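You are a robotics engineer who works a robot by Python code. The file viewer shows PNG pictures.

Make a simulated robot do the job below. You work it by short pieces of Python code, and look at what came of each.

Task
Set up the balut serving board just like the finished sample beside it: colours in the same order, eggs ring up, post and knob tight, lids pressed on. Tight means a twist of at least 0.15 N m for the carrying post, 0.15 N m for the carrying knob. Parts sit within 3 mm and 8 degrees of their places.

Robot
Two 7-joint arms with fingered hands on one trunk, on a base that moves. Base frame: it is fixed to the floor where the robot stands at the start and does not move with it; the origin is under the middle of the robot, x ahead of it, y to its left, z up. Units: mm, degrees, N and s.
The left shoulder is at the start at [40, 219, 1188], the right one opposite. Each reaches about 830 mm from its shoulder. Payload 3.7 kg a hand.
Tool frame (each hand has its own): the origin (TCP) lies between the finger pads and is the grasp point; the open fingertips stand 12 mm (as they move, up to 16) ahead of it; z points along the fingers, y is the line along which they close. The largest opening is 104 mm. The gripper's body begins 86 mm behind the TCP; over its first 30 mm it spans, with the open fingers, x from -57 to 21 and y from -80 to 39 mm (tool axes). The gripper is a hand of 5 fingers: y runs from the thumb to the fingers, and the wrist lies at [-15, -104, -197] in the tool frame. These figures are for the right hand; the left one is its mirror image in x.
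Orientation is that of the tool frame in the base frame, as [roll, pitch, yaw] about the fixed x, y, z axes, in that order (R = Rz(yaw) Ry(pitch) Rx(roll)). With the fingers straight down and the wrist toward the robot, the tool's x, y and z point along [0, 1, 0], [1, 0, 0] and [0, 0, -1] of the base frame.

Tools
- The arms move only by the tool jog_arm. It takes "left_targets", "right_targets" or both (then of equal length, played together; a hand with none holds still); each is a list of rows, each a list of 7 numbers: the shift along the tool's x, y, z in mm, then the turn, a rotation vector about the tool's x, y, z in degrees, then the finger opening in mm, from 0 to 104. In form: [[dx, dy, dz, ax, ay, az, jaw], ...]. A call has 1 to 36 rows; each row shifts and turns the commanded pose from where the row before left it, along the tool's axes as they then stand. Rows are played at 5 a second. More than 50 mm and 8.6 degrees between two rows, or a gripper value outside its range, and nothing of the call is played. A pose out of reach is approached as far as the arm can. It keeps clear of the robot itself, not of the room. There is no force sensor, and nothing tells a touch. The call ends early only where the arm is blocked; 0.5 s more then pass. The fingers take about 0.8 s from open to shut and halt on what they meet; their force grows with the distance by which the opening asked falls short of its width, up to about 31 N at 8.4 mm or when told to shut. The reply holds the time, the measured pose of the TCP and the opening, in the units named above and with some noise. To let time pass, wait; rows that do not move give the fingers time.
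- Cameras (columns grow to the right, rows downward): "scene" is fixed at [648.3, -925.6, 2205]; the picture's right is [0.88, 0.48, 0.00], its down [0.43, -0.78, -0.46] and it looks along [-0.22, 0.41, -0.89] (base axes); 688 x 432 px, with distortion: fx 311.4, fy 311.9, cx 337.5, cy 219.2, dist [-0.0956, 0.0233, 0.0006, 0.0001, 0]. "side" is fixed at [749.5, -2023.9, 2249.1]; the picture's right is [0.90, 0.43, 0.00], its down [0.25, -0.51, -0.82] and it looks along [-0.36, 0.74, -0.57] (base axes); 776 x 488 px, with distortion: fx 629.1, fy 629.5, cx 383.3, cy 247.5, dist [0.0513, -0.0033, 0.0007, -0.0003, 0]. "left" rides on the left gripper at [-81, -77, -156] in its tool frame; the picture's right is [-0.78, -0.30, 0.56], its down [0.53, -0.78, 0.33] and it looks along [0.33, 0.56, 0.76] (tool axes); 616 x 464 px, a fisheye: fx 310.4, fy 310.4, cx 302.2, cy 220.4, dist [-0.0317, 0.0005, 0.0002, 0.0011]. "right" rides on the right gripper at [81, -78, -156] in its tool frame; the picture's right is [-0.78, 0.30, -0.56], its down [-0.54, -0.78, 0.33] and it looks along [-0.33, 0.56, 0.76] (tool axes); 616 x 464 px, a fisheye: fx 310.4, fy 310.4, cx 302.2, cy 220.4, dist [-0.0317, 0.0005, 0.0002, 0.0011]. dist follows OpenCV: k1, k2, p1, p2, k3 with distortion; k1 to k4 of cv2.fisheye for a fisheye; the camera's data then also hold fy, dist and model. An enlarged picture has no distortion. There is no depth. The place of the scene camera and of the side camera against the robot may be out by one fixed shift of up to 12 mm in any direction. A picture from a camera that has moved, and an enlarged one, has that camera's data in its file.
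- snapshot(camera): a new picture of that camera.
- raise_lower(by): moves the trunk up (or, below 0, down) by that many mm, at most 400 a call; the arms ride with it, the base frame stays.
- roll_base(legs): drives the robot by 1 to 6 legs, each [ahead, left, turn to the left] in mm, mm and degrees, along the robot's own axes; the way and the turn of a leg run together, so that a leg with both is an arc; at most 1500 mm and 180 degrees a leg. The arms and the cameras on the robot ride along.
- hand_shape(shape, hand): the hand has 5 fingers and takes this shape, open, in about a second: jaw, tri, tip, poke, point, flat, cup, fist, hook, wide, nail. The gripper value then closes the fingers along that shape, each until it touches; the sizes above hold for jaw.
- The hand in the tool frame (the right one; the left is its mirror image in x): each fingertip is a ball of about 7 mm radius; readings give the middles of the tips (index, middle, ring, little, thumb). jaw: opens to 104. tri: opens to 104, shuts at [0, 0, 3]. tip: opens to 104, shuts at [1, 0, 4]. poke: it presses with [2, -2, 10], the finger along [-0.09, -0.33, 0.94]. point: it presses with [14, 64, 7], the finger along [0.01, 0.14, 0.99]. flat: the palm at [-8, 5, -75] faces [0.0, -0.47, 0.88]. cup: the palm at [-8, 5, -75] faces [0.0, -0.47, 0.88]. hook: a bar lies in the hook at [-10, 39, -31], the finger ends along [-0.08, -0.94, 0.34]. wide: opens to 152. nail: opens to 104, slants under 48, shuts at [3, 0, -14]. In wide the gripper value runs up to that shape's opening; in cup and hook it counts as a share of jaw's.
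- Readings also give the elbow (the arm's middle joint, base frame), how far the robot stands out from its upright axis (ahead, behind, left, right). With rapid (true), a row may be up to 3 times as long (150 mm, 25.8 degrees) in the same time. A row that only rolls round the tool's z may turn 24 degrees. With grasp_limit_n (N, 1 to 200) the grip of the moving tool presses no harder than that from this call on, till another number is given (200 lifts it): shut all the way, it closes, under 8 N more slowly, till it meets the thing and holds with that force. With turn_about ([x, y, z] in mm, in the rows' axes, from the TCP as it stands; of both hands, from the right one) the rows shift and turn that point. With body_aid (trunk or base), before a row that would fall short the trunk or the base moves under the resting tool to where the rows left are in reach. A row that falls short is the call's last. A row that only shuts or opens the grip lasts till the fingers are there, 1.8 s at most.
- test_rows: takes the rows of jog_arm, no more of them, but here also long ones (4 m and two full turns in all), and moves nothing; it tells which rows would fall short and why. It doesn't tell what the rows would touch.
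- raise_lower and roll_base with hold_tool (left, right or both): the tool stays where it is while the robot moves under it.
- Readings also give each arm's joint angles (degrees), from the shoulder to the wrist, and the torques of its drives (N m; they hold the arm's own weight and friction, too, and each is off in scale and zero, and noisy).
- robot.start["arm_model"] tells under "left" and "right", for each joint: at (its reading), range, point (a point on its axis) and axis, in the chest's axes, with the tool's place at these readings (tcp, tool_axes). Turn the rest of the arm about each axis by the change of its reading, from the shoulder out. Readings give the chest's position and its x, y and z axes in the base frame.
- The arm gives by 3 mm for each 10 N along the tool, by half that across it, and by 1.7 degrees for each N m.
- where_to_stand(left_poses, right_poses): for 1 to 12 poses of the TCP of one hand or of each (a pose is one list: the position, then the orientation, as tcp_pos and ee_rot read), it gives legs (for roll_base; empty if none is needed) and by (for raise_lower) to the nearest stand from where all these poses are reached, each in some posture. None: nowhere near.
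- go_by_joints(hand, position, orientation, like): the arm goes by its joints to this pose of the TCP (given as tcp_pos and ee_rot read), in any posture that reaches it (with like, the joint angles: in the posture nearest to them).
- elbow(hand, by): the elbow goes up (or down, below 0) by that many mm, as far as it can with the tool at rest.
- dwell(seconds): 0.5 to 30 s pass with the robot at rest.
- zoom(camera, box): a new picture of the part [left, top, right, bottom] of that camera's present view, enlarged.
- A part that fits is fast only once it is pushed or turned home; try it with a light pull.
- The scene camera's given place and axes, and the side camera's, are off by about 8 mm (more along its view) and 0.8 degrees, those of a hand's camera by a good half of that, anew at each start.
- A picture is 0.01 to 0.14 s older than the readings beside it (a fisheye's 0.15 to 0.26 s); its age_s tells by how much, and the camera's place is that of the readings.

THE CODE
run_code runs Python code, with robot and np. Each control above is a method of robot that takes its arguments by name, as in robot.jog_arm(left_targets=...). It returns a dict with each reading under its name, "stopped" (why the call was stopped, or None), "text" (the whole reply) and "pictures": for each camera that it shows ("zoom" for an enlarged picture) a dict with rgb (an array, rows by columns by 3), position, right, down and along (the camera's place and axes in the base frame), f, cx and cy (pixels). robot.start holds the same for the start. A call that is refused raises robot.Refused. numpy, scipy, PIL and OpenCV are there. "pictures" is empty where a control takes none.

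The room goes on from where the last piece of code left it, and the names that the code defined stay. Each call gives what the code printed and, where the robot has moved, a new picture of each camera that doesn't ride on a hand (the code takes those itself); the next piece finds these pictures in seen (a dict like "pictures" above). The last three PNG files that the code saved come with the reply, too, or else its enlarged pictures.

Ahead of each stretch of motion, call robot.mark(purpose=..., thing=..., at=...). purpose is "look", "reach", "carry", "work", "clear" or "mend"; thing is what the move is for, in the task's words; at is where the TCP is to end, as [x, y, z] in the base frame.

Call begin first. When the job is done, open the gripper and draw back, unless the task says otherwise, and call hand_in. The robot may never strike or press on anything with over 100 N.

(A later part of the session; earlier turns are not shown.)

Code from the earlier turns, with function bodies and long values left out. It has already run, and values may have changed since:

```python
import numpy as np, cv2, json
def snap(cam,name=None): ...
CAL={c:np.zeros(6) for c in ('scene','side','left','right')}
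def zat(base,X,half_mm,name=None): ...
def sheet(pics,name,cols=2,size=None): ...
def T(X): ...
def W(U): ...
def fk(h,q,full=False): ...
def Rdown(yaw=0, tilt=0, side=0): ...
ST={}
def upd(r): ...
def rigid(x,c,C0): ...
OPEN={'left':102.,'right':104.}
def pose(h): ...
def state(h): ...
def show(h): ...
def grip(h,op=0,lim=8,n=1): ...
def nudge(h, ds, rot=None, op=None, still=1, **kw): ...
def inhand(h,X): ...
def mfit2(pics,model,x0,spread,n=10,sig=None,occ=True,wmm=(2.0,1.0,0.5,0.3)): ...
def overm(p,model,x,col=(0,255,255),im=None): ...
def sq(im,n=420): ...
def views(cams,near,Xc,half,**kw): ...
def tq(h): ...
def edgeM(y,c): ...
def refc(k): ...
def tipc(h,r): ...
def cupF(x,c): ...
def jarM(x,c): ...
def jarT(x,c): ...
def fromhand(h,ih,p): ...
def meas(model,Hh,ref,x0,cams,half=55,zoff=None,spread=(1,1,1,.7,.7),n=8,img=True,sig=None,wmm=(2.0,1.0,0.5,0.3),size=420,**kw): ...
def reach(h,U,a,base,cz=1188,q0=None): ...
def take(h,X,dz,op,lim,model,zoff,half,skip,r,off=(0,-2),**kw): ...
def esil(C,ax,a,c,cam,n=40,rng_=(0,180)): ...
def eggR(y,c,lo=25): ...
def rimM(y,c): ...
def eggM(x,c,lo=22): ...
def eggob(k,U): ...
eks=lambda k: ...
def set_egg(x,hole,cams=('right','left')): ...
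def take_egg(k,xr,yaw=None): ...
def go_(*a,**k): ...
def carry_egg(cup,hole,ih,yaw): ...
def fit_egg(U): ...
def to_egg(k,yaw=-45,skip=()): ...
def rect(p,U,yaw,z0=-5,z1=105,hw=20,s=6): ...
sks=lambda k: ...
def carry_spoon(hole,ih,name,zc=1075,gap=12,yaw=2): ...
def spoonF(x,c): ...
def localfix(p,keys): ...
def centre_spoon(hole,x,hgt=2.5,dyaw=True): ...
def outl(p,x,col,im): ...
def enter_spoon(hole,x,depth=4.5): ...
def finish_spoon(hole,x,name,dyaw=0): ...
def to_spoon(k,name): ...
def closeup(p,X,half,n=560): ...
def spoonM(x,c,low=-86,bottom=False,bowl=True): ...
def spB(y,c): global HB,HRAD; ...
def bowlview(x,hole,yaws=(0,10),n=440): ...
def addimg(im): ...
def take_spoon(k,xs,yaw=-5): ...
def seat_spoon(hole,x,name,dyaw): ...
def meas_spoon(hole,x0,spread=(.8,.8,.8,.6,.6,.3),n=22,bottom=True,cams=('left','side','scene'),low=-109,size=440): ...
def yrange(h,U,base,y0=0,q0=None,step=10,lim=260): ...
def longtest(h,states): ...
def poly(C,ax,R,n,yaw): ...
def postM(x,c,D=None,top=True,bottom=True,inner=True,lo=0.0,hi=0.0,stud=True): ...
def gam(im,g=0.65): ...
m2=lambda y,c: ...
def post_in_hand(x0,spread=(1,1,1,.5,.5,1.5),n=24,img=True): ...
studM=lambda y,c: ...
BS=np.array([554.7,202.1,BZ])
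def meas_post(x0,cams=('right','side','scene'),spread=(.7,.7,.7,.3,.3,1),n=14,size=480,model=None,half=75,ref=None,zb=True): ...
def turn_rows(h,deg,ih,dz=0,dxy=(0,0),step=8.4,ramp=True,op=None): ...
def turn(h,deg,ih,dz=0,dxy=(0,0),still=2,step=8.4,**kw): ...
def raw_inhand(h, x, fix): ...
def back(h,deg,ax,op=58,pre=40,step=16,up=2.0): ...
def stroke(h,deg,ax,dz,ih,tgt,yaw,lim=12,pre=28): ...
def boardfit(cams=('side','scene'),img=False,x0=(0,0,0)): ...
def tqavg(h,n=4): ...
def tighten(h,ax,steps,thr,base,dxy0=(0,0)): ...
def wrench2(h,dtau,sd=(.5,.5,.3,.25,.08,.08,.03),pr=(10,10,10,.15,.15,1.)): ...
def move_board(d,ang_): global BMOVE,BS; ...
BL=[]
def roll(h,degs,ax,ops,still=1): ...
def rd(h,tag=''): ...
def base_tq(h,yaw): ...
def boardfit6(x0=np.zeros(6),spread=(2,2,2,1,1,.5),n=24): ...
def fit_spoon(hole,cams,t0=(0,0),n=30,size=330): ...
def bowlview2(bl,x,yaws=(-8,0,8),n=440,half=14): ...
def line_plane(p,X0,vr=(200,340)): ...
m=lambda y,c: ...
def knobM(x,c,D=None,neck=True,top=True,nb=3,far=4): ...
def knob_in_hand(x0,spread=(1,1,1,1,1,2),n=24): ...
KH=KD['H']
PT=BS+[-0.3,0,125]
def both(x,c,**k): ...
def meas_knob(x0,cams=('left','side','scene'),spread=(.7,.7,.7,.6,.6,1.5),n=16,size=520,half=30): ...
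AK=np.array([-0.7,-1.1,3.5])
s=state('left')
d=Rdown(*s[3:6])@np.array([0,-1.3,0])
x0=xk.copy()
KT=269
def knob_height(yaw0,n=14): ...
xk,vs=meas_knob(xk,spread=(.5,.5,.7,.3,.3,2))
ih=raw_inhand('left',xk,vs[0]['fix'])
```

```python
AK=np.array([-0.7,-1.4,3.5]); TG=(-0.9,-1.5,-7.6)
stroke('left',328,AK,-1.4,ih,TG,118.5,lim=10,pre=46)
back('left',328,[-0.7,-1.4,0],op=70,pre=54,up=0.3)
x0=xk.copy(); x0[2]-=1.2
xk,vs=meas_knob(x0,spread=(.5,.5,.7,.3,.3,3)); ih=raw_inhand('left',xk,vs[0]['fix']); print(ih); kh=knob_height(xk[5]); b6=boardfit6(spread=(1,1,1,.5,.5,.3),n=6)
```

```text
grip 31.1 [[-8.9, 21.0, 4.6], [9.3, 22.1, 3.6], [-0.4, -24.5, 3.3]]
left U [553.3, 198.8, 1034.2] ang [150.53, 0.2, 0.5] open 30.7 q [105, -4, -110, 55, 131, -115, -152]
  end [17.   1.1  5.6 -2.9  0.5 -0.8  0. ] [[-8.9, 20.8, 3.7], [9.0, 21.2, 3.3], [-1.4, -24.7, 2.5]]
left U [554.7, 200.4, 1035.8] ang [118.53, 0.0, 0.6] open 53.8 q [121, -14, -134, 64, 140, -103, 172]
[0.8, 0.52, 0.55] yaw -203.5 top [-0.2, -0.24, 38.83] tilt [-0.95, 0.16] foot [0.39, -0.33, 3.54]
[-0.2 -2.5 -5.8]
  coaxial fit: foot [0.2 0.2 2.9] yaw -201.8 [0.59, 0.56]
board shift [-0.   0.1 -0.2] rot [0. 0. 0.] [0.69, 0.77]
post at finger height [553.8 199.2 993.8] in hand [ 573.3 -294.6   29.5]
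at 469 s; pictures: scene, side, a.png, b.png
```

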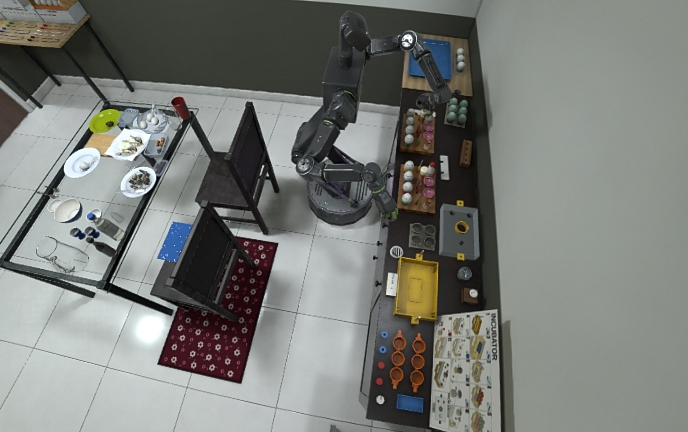

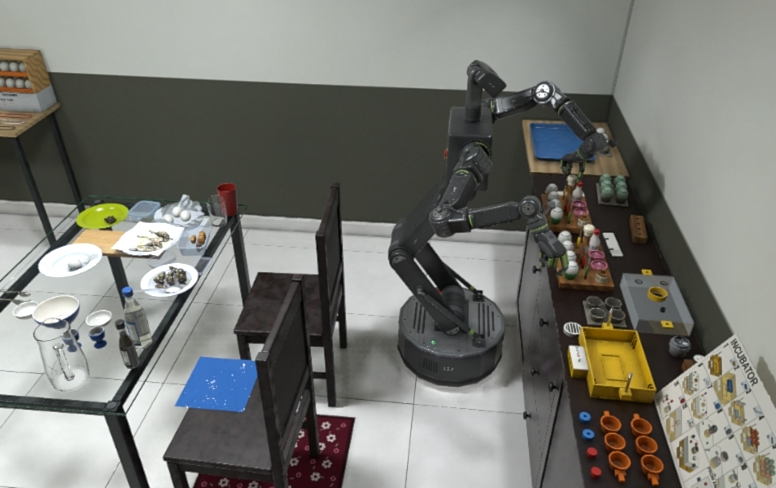

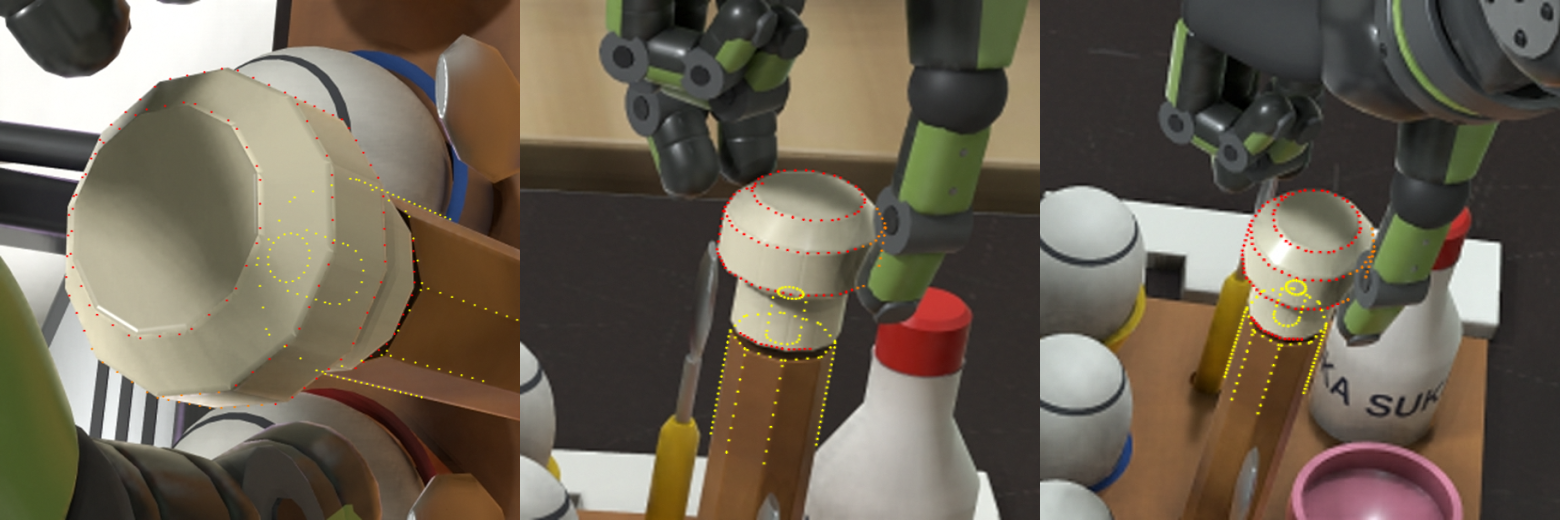

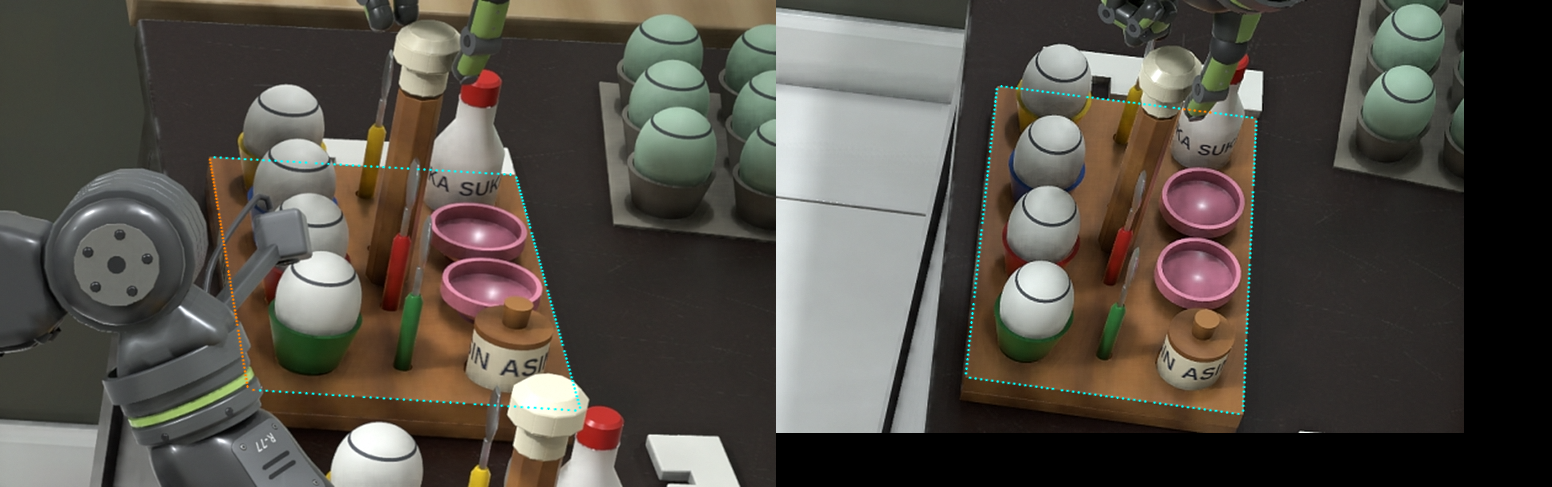

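```python
KT+=324
stroke('left',328,AK,-1.4,ih,TG,118.5,lim=10,pre=46)
back('left',328,[-0.7,-1.4,0],op=70,pre=54,up=0.3)
x0=xk.copy(); x0[2]-=1.15; y0=xk[5]
xk,vs=meas_knob(x0,spread=(.5,.5,.7,.3,.3,5),n=20); ih=raw_inhand('left',xk,vs[0]['fix']); print(ih); kh=knob_height(xk[5]); KT+=330-(xk[5]-y0); print(KT)
```

```text
grip 30.7 [[-9.1, 22.8, 4.5], [9.1, 21.8, 3.3], [0.0, -23.0, 3.6]]
left U [554.1, 198.0, 1032.7] ang [150.73, -0.1, 0.3] open 29.9 q [104, -4, -108, 56, 130, -115, -151]
  end [16.5  0.4  5.3 -1.7  0.7 -0.1 -0.2] [[-9.5, 21.6, 3.8], [8.7, 21.7, 4.8], [-0.1, -24.2, 2.6]]
left U [554.4, 199.6, 1034.8] ang [118.53, -0.1, -0.1] open 53.4 q [121, -14, -134, 65, 140, -102, 173]
[0.82, 0.52, 0.56] yaw -201.7 top [0.09, -0.15, 37.86] tilt [-0.35, 0.58] foot [0.3, -0.5, 2.56]
[ 0.1 -1.7 -6. ]
  coaxial fit: foot [ 0.2 -0.   2.4] yaw -202.1 [0.49, 0.59]
921.1906408878467
at 487 s; pictures: scene, side, a.png
```

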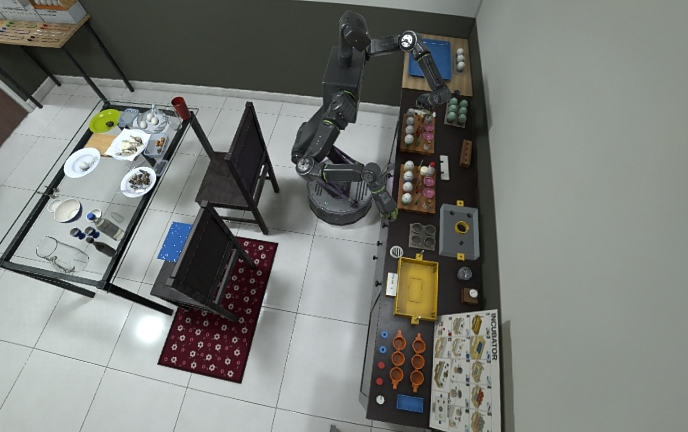

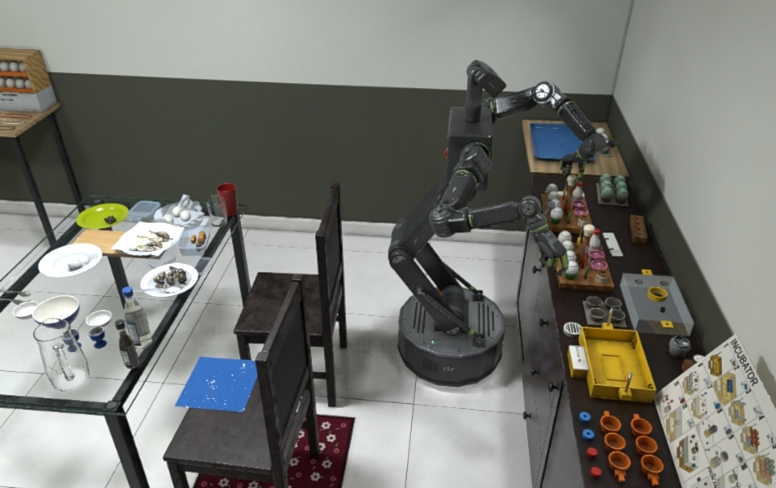

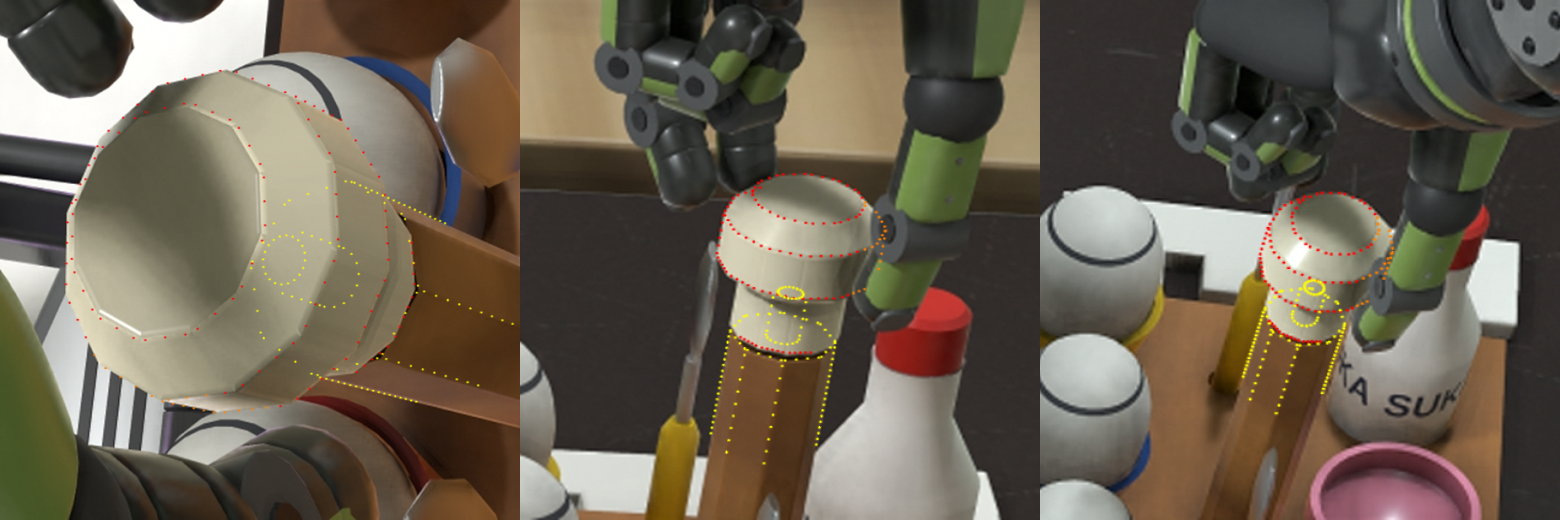

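```python
stroke('left',328,AK,-1.4,ih,TG,118.5,lim=10,pre=46)
ax=[-0.7,-1.4,0]
upd(robot.jog_arm(left_targets=[[0,0,-0.3,0,0,0,70]])); OPEN['left']=70
roll('left',[-8]+[-16.3]*4,ax,[70]*5,still=0)      # to about -136
roll('left',[-15,-15],ax,[70]*2,still=0)
roll('left',[-15,-15],ax,[70]*2,still=0)
roll('left',[-15,-15],ax,[70]*2,still=0)
rest=118.5-state('left')[3]; n=10; w=np.ones(n+1); w[-1]=.5; w*=rest/w.sum()
upd(robot.jog_arm(left_targets=[[0,0,0,0,0,-float(a),70 if i<n-1 else 54] for i,a in enumerate(w)]+[[0,0,0,0,0,0,54]]*2,turn_about=ax)); OPEN['left']=54; show('left')
x0=xk.copy(); x0[2]-=1.15; y0=xk[5]
xk,vs=meas_knob(x0,spread=(.5,.5,.7,.3,.3,5),n=20); ih=raw_inhand('left',xk,vs[0]['fix']); print(ih); kh=knob_height(xk[5]); KT+=330-(xk[5]-y0); print(KT)
```

```text
grip 31.2 [[-9.1, 22.2, 3.8], [9.9, 22.1, 4.0], [-0.2, -24.0, 3.2]]
left U [553.3, 198.6, 1032.4] ang [150.53, -0.2, 0.0] open 30.4 q [104, -4, -109, 56, 130, -115, -151]
  end [15.5  0.8  5.5 -1.3  0.8 -0.4  0. ] [[-9.1, 22.2, 3.8], [9.0, 22.4, 2.3], [-0.2, -24.2, 2.9]]
left U [554.9, 195.7, 1032.3] ang [-136.57, -0.1, 0.0] open 70.9 q [101, 18, -102, 73, 140, -82, -87]
   [15.44, -0.04, 6.32, -1.29, 0.68, 0.13, 0.05]
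left U [555.3, 195.3, 1032.3] ang [-106.27, 0.3, 0.0] open 70.9 q [106, 27, -106, 89, 136, -58, -58]
   [14.47, 0.22, 7.41, -2.12, 0.63, 0.31, 0.03]
left U [555.1, 195.8, 1032.7] ang [-76.37, 0.3, -0.1] open 70.9 q [119, 28, -121, 103, 125, -34, -21]
   [13.32, -0.89, 6.49, -2.96, 0.12, 0.81, 0.11]
left U [556.0, 195.7, 1032.3] ang [-45.97, 0.2, 0.0] open 70.9 q [142, 10, -147, 114, 104, -8, 42]
   [12.39, 1.11, 3.12, -4.07, -0.01, 0.47, 0.09]
left U [553.6, 197.5, 1031.8] ang [118.13, 0.1, -0.0] open 53.6 q [121, -14, -134, 65, 139, -102, 173]
[0.83, 0.58, 0.5] yaw -194.2 top [0.03, -0.09, 36.67] tilt [-0.22, 0.63] foot [0.16, -0.48, 1.37]
[-3.3  0.5 -9.2]
  coaxial fit: foot [0.2 0.  1.1] yaw -194.8 [0.55, 0.53]
1243.6493967796519
at 508 s; pictures: scene, side, a.png
```

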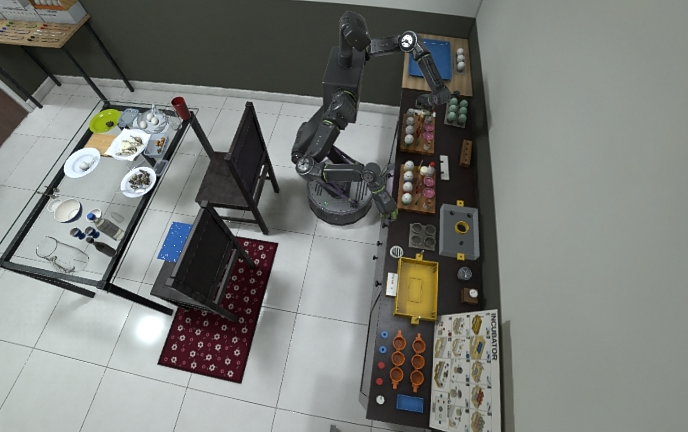

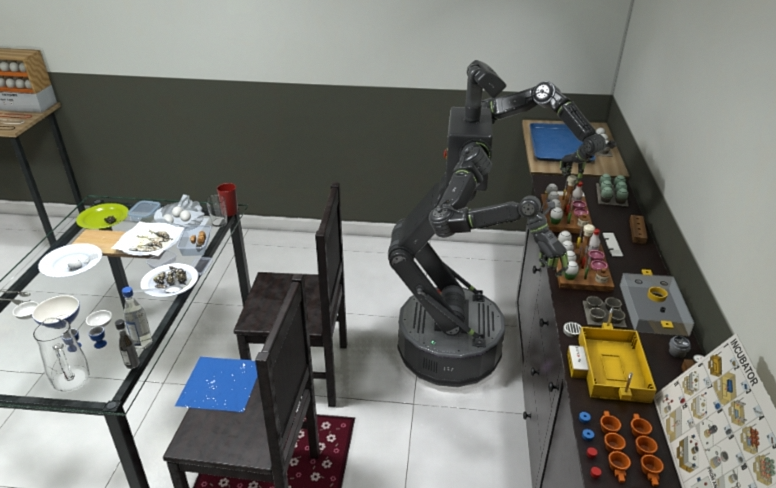

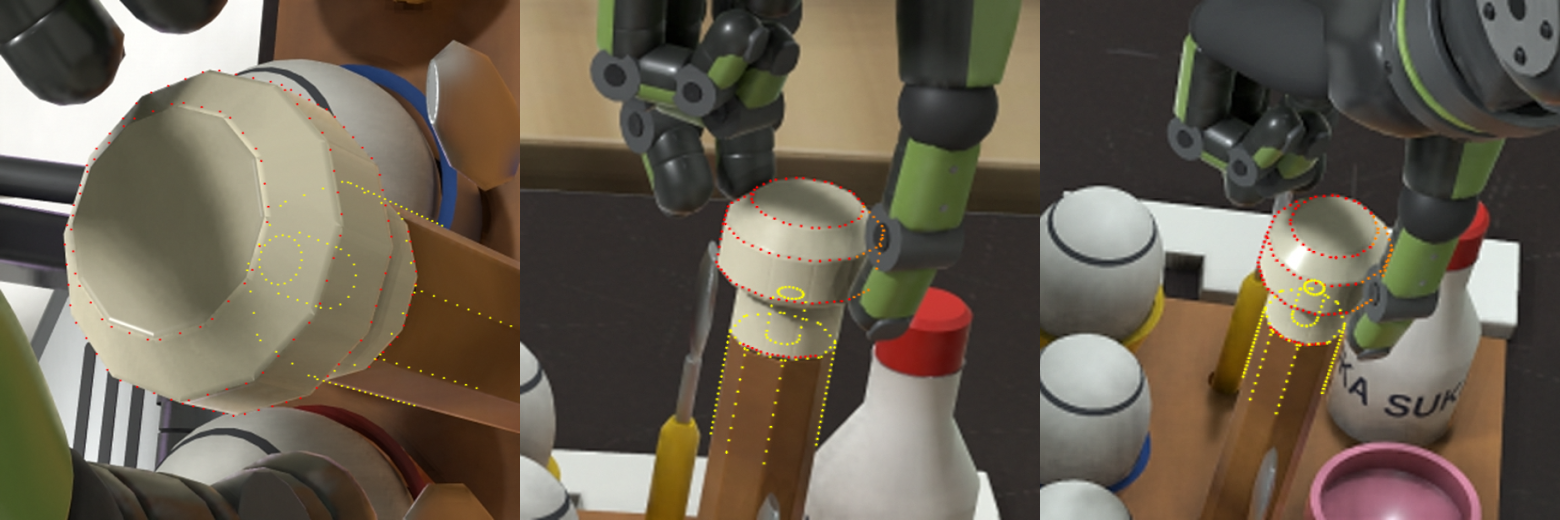

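```python
MOUNT={'left':np.array([-81,-77,-156.]),'right':np.array([81,-78,-156.])}
def cam_inhand(h,X,v):
    fix=v['fix']; Xr=rigid(fix[0],(np.array(X[:3])[None],np.array([[1.,0,0]])),fix[1])[0][0]; p,R=pose(h)
    return R.T@(Xr-np.array(v['position']))+MOUNT[h]
p,R=pose('left'); print(R.T@(np.array(vs[0]['position'])-p), [np.round(R.T@(np.array(snap('left')['position'])-p),1).tolist() for i in range(3)])
print(cam_inhand('left',xk,vs[0]), raw_inhand('left',xk,vs[0]['fix']), inhand('left',xk[:3]), vs[0]['fix'][0], CAL['left'])
```

```text
[ -81.7  -76.4 -157.2] [[-81.7, -76.4, -157.2], [-81.7, -76.4, -157.2], [-81.7, -76.4, -157.2]]
[-2.7 -0.  -8. ] [-3.3  0.5 -9.2] [-0.6  1.6 -8.8] [ 1.9  1.2  0.3 -0.   0.3 -0.1] [ 1.   1.2 -5.4  0.   0.4  0.3]
at 508 s; pictures: none, as the robot has not moved
```

```python
ih=cam_inhand('left',xk,vs[0]); TG=(-1.3,-1.3,-7.6)
stroke('left',172,AK,-0.7,ih,TG,118.0,lim=10,pre=46); nudge('left',[],still=1)
x0=xk.copy(); x0[2]-=0.6; x0[5]-=170; y0=xk[5]
xk,vs=meas_knob(x0,spread=(.5,.5,.5,.3,.3,4),n=18); print(cam_inhand('left',xk,vs[0])); KT+=y0-xk[5]; print(KT,'twist',(xk[5]-state('left')[3]+15)%30-15, tq('left'),ST['left_joint angles'])
```

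```text
grip 31.8 [[-9.2, 20.3, 3.8], [9.5, 22.4, 2.6], [-0.4, -25.1, 3.0]]
left U [557.2, 198.4, 1032.4] ang [-54.07, 0.3, -0.1] open 29.6 q [110, 33, -108, 112, 86, -44, 29]
  end [14.3 -0.6  8.  -2.7 -0.5  1.3  0.1] [[-9.2, 20.3, 3.8], [8.5, 20.7, 3.6], [-1.9, -25.5, 2.4]]
left U [557.0, 198.4, 1032.3] ang [-53.97, 0.3, -0.2] open 30.2 q [110, 33, -108, 112, 86, -44, 30]
[0.79, 0.53, 0.53] yaw -366.0 top [0.43, 0.16, 35.83] tilt [0.23, 0.92] foot [0.29, -0.41, 0.53]
[-1.4 -2.2 -7.5]
1415.4919453516256 twist -12.05827156500709 [14.8 -0.6  8.3 -2.5 -0.5  1.3  0.1] [110.5, 33.2, -108.0, 111.8, 86.1, -43.7, 29.6]
at 515 s; pictures: scene, side, a.png
```

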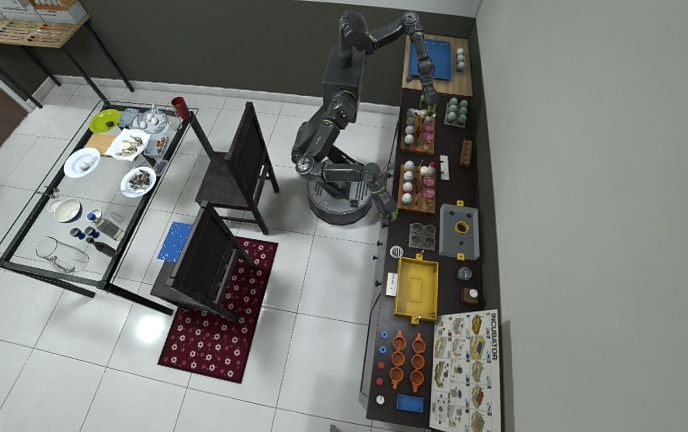

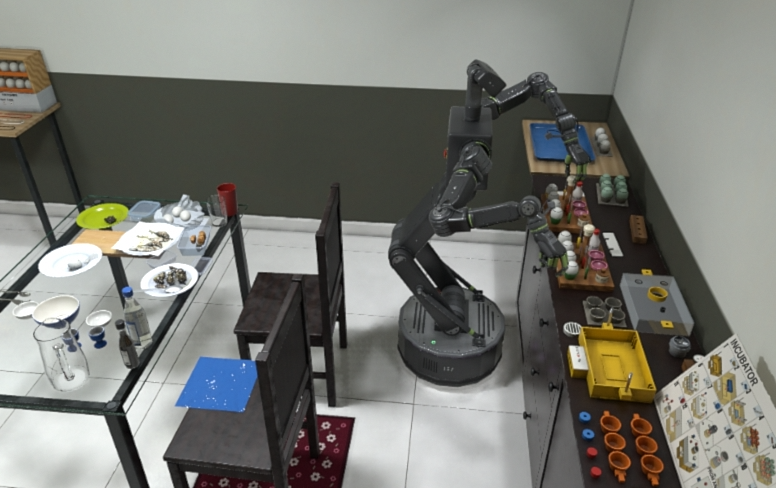

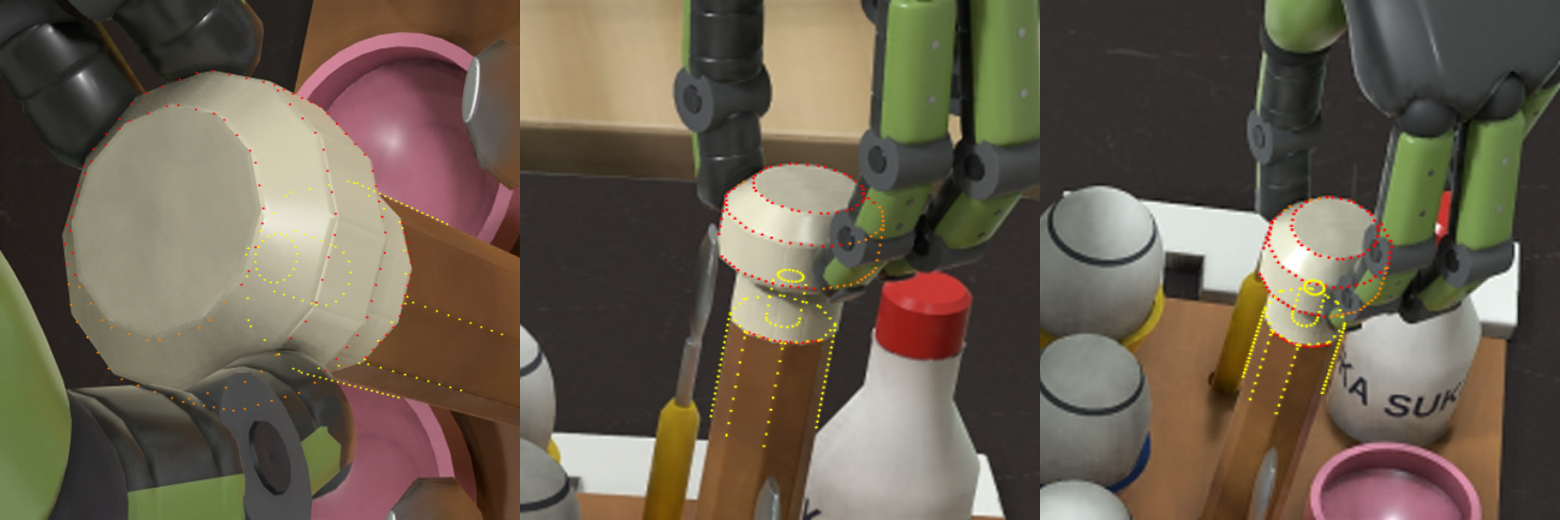

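```python
def greg(h,q):
    p,R,pts,axs=fk(h,np.array(q),True); g=np.array([0,0,9.81]); cols=[]; sg=-1 if h=='left' else 1
    J=lambda X,n:np.array([np.cross(axs[i],(X-pts[i])/1000)@g if i<n else 0 for i in range(7)])
    cols.append(J(pts[3],3)); cols.append(J(pts[5],4))
    c0=p+R@[-15*sg,-50,-120]; j0=J(c0,7); cols.append(j0)
    for e in np.eye(3)*[sg,1,1]: cols.append(J(c0+R@e*100,7)-j0)
    cols.append(J(pts[3]+axs[3]*100,3)-J(pts[3],3))
    return np.stack(cols,1)
SDJ=np.array([.5,.5,.3,.4,.1,.1,.04])
A=[];bvec=[]
for h,q,t,s in BL:
    O=np.zeros((7,14)); O[:,(0 if h=='left' else 7):(7 if h=='left' else 14)]=np.eye(7); A.append(np.hstack([greg(h,q),O])/SDJ[:,None]); bvec.append(t/SDJ)
pr=np.diag(np.r_[[.1]*7,1/np.tile([1,1,.6,.6,.2,.2,.1],2)]); th_=np.linalg.lstsq(np.vstack(A+[pr]),np.r_[np.concatenate(bvec),np.zeros(21)],rcond=None)[0]; print(np.round(th_,2))
def grav(h,q): return greg(h,q)@th_[:7]+(th_[7:14] if h=='left' else th_[14:])
for h,q,t,s in BL: print(h,np.round(t-grav(h,q),2).tolist())
print(np.round(np.array([11.92, 0.82, 6.45, 1.28, -0.62, 0.37, 0.05])-grav('left',[67.6, 39.9, -70.7, 126.5, 42.4, -88.3, 65.5]),2).tolist())
def rd2(h,tag=''):
    dt=tq(h)-grav(h,ST[h+'_joint angles']); w=np.array(wrench2(h,dt,sd=(.7,.6,.5,.5,.12,.12,.04))[0]); print(tag,'yaw',round(state(h)[3],1),'dt7',round(dt[6],2),'w',np.round(w,2).tolist(),ST[h+'_opening'],[ST[h+'_fingertips'][i][:2] for i in(0,1,4)]); return w
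w=rd2('left')
```

```text
[ 2.3  0.4  1.6 -0.  -0.1  1.5  0.6 -0.3 -0.2  0.3 -0.3  0.  -0.   0.1  0.8 -0.2 -0.3  0.6  0.1 -0.  -0. ]
right [0.03, -0.23, 0.05, 0.0, 0.04, -0.01, -0.06]
right [0.3, -0.39, -0.01, -0.08, 0.01, 0.0, 0.05]
right [-0.14, 0.59, -0.11, 0.35, -0.02, 0.01, 0.0]
left [-0.22, -0.17, -0.27, 0.27, -0.07, 0.06, -0.02]
left [-0.23, 0.42, 0.39, -0.27, 0.09, -0.11, -0.03]
left [-0.17, -0.44, 0.05, -0.27, -0.04, 0.11, 0.04]
left [0.56, 0.14, -0.09, 0.14, 0.04, -0.06, 0.02]
[0.34, 0.18, 0.07, 0.18, 0.11, 0.06, -0.01]
 yaw -54.0 dt7 0.02 w [0.1, 2.33, -2.77, -0.01, 0.01, 0.03] 30.2 [[-9.2, 20.3], [8.5, 20.7], [-0.8, -24.9]]
at 515 s; pictures: none, as the robot has not moved
```

```python
def twist(tw0):
    b=snap('left'); p,R=pose('left'); X=p+R@[-1.4,-1.8,-7.5]; z=zat(b,X-[0,0,12],30); y=state('left')[3]
    m=lambda v,c:knobM(np.r_[v[:3],0,0,v[3]],c); o=mfit2([z],m,np.r_[X,y+tw0],[1,1,1,3],sig=np.array([4,4,3,10.]),n=12,wmm=(3,1.5,.7,.3)); return o[0][3]-y,o[1]
s=state('left'); nudge('left',[Rdown(*s[3:6])@np.array([0,-0.7,1.3])],still=0); grip('left',0,20,n=1); w=rd2('left'); tw,sc=twist(-12); tw_0=tw; print(tw,sc); tot=0; KL=[]
for a in [8,8]+[6]*8:
    upd(robot.jog_arm(left_targets=turn_rows('left',a,AK,ramp=False)+[[0,0,0,0,0,0,0]])); tot+=a; w=rd2('left',tot); tw,sc=twist(tw+1.5); print('    twist',round(tw-tw_0,1),sc); KL.append((tot,w,tw))
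    if w[5]>0.3 or np.hypot(w[0],w[1])>6 or tw-tw_0>15: break
b6=boardfit6(spread=(1,1,1,.5,.5,.3),n=6)
```

```text
left U [556.9, 198.3, 1032.0] ang [-54.07, 0.4, -0.2] open 30.7 q [110, 33, -108, 112, 86, -44, 30]
left U [554.7, 198.6, 1031.8] ang [-54.07, 0.4, -0.3] open 27.8 q [110, 33, -108, 112, 86, -44, 30]
  tips [-8.7, 19.9, 3.8] [9.1, 19.9, 3.5] [0.0, -24.6, 3.5]
 yaw -54.1 dt7 -0.07 w [0.31, 1.42, 0.52, -0.02, -0.03, 0.11] 27.8 [[-8.7, 19.9], [9.1, 19.9], [0.0, -24.6]]
-12.579032768209622 0.81
8 yaw -61.8 dt7 -0.17 w [1.58, 1.7, 0.52, 0.02, -0.03, 0.18] 27.3 [[-9.0, 20.2], [10.6, 20.4], [-1.4, -23.6]]
    twist 2.1 0.86
16 yaw -69.5 dt7 -0.22 w [-0.05, -0.02, -1.02, 0.03, -0.03, 0.31] 27.4 [[-9.0, 20.2], [9.3, 20.0], [-2.0, -23.8]]
    twist 5.7 0.86
board shift [ 0.1  0.1 -0.2] rot [0.  0.1 0. ] [0.7, 0.75]
post at finger height [553.9 199.2 993.8] in hand [ 573.  -296.2   29.2]
at 517 s; pictures: scene, side, b.png
```

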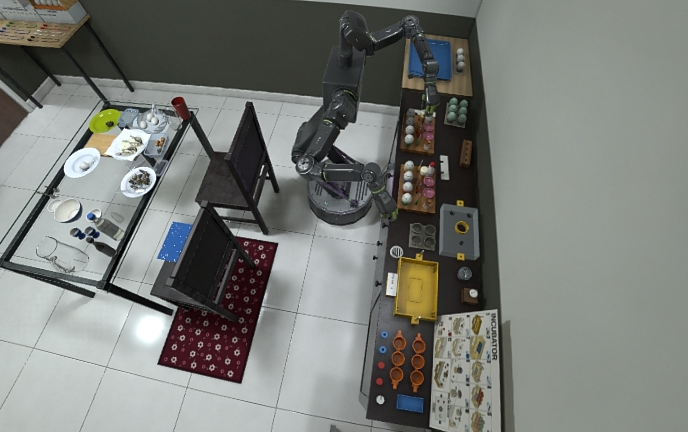

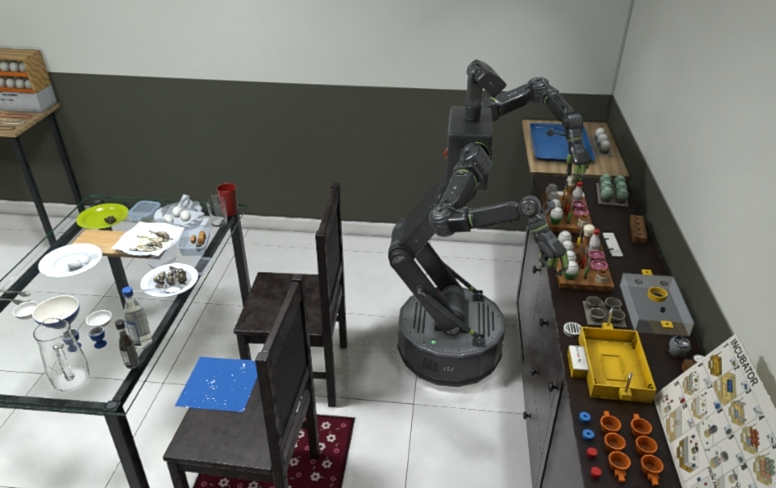

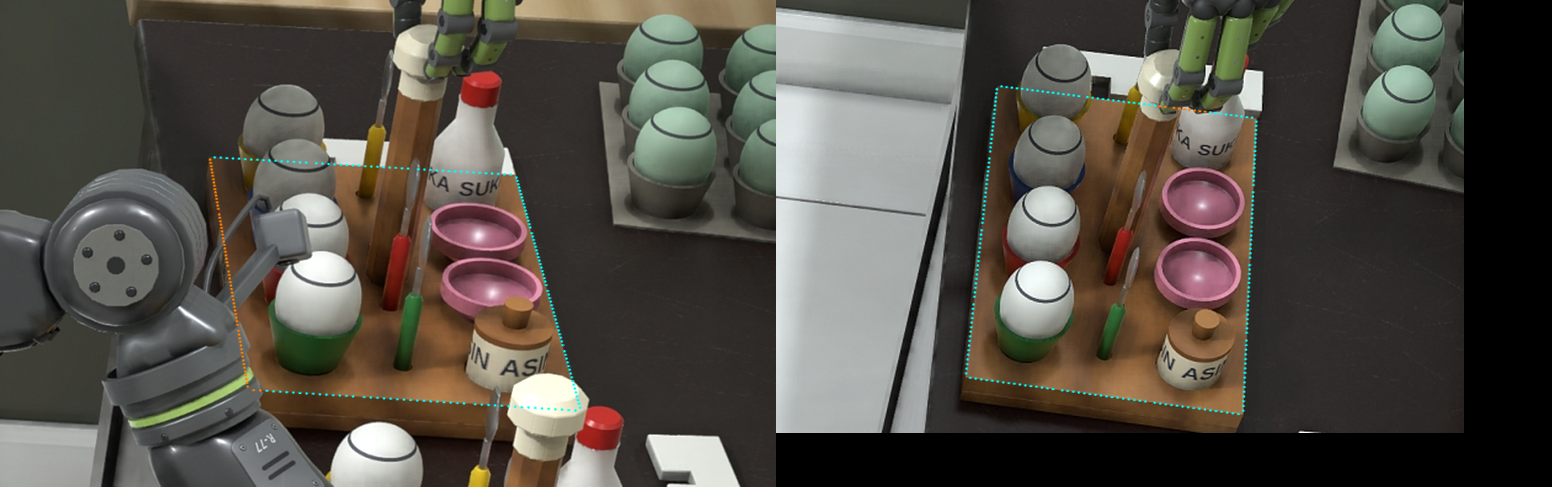

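```python
for a in [6]:
    upd(robot.jog_arm(left_targets=turn_rows('left',a,AK,ramp=False)+[[0,0,0,0,0,0,0]]*2)); tot+=a; w=rd2('left',tot); tw,sc=twist(tw+3); print('    twist',round(tw-tw_0,1),sc); KL.append((tot,w,tw))
TA=tq('left').copy()
def post_yaw(y0=14):
    vs=views(('left','side','scene'),BS,W(BS+[0,0,62]),70,verbose=False); m=lambda y,c:postM(np.r_[y[:3],0,0,y[3]],c,top=False,stud=False,hi=8)
    o=mfit2(vs,m,np.r_[W(PT),y0],[.2,.2,.2,5],n=20,wmm=(2,1,.5,.3)); print('post',np.round(T(o[0][:3])-PT,2),round(o[0][3],1),o[1:]); sheet([sq(overm(v,m,o[0],im=np.ascontiguousarray(gam(v,.7))),520) for v in vs],'a.png',cols=3); return o[0][3]
py=post_yaw(); bf=boardfit()
```

```text
22 yaw -75.8 dt7 -0.23 w [-0.12, 1.36, 2.86, -0.03, 0.02, 0.26] 27.1 [[-9.0, 20.2], [9.3, 20.0], [-2.0, -23.8]]
    twist 5.1 0.83
post [0.2 0.2 0.8] 14.3 (0.63, [0.7, 0.6, 0.61])
board shift [-0.1 -0.1] turn 0.02 [0.66, 0.8]
at 518 s; pictures: scene, side, a.png
```

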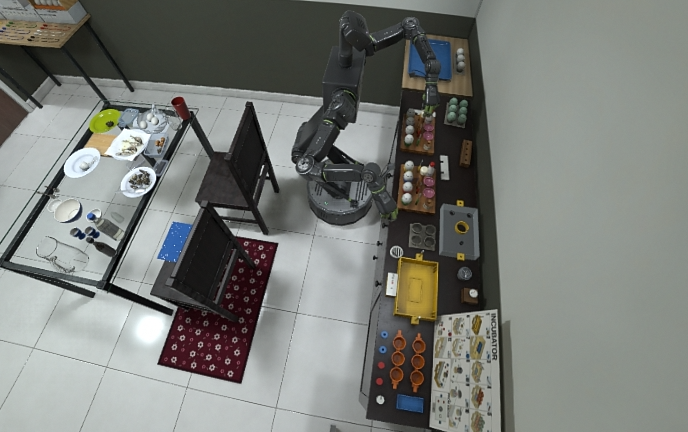

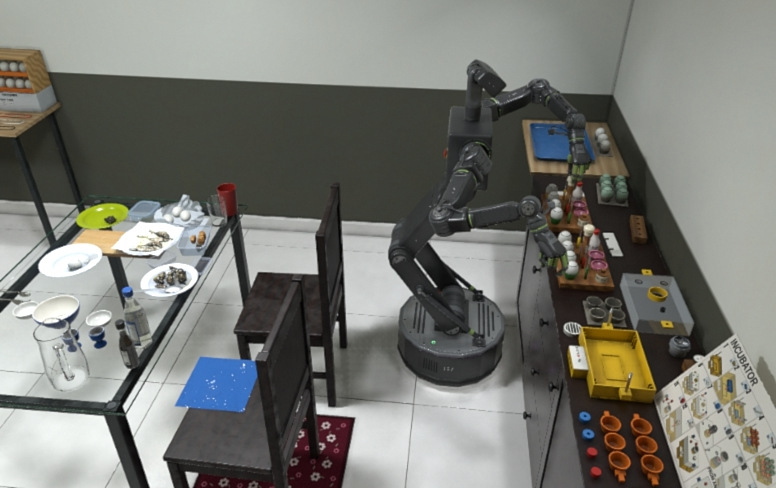

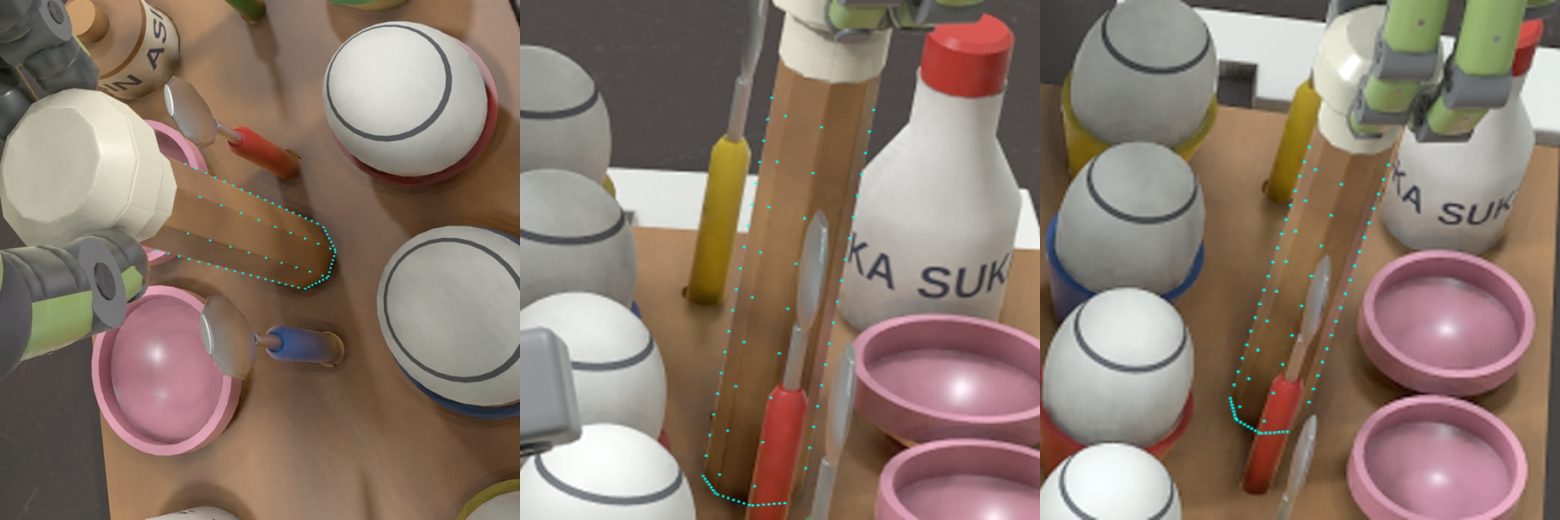

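```python
for a in [6]*4:
    upd(robot.jog_arm(left_targets=turn_rows('left',a,AK,ramp=False)+[[0,0,0,0,0,0,0]])); tot+=a; w=rd2('left',tot); twp=tw; tw,sc=twist(tw+2); print('    twist',round(tw-tw_0,1),sc,'knob turned',round(tot-(tw-tw_0),1)); KL.append((tot,w,tw))
    if w[5]>0.38 or np.hypot(w[0],w[1])>5.5 or tw-tw_0>13: break
TA=tq('left').copy(); py=post_yaw(13); bf=boardfit()
```

```text
28 yaw -81.5 dt7 -0.17 w [-0.39, 0.43, 0.09, 0.04, 0.01, 0.23] 27.4 [[-9.0, 20.2], [9.3, 20.0], [-2.0, -23.8]]
    twist 5.1 0.86 knob turned 22.9
34 yaw -87.5 dt7 -0.22 w [0.76, 1.08, 0.8, -0.0, 0.03, 0.23] 27.3 [[-9.0, 20.2], [9.3, 20.0], [-0.6, -24.2]]
    twist 4.3 0.87 knob turned 29.7
40 yaw -93.4 dt7 -0.39 w [0.84, 1.09, 0.37, -0.01, -0.05, 0.5] 26.8 [[-9.4, 21.3], [8.9, 19.8], [-0.1, -24.5]]
    twist 6.6 0.84 knob turned 33.4
post [ 0.1 -0.1  0.5] 7.7 (0.63, [0.76, 0.61, 0.51])
board shift [-0.1 -0.1] turn 0.01 [0.69, 0.84]
at 520 s; pictures: scene, side, a.png
```

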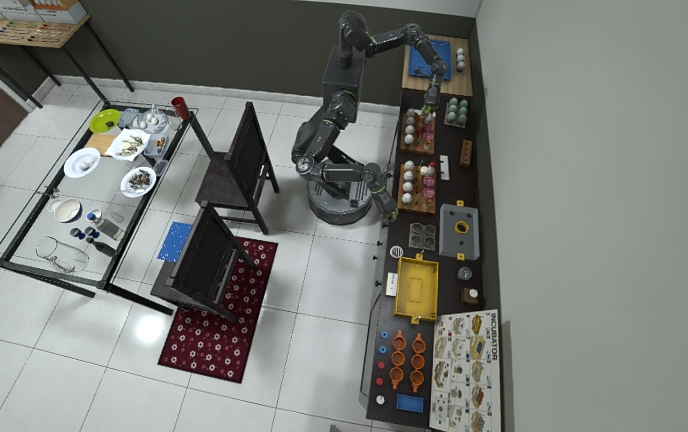

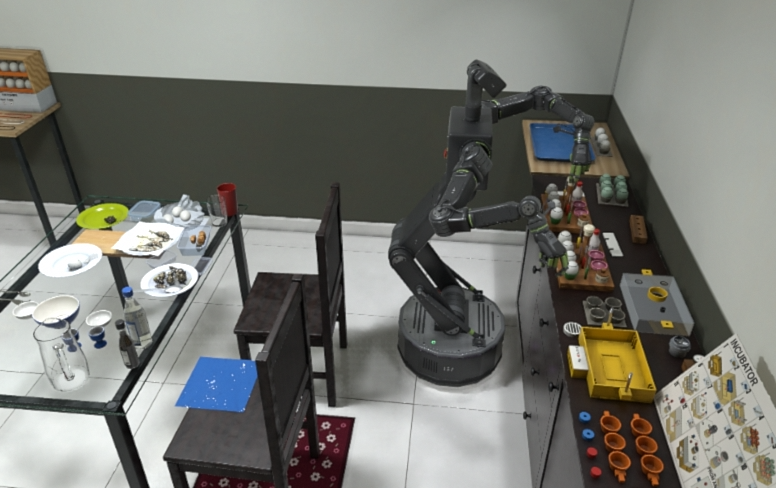

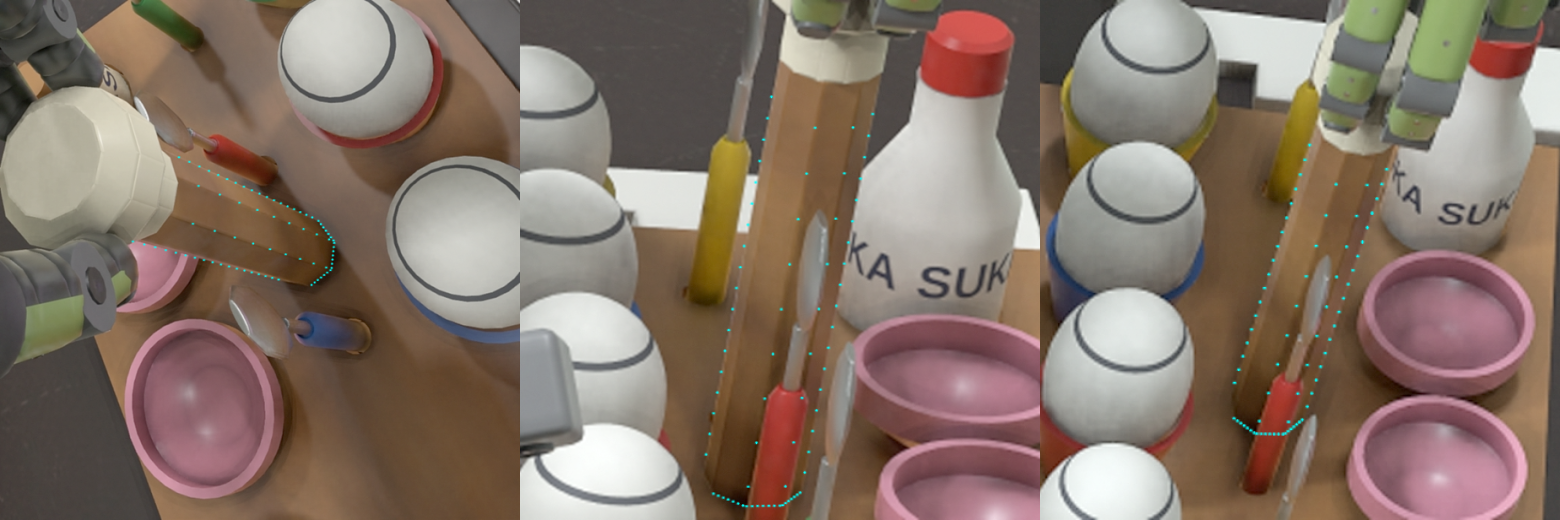

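```python
for a in [5]:
    upd(robot.jog_arm(left_targets=turn_rows('left',a,AK,ramp=False)+[[0,0,0,0,0,0,0]]*2)); tot+=a; w=rd2('left',tot); twp=tw; tw,sc=twist(tw+3); print('    twist',round(tw-tw_0,1),sc,'knob turned',round(tot-(tw-tw_0),1)); KL.append((tot,w,tw))
TA=tq('left').copy(); py=post_yaw(6); bf=boardfit()
```

```text
45 yaw -98.4 dt7 -0.21 w [-0.18, 1.0, 0.14, 0.01, 0.02, 0.27] 26.9 [[-9.4, 21.3], [8.9, 19.8], [-0.1, -24.5]]
    twist 11.9 0.89 knob turned 33.1
post [ 0.1 -0.1  0.5] 7.5 (0.59, [0.69, 0.62, 0.47])
board shift [-0.1 -0.1] turn 0.01 [0.68, 0.83]
at 521 s; pictures: scene, side, a.png
```

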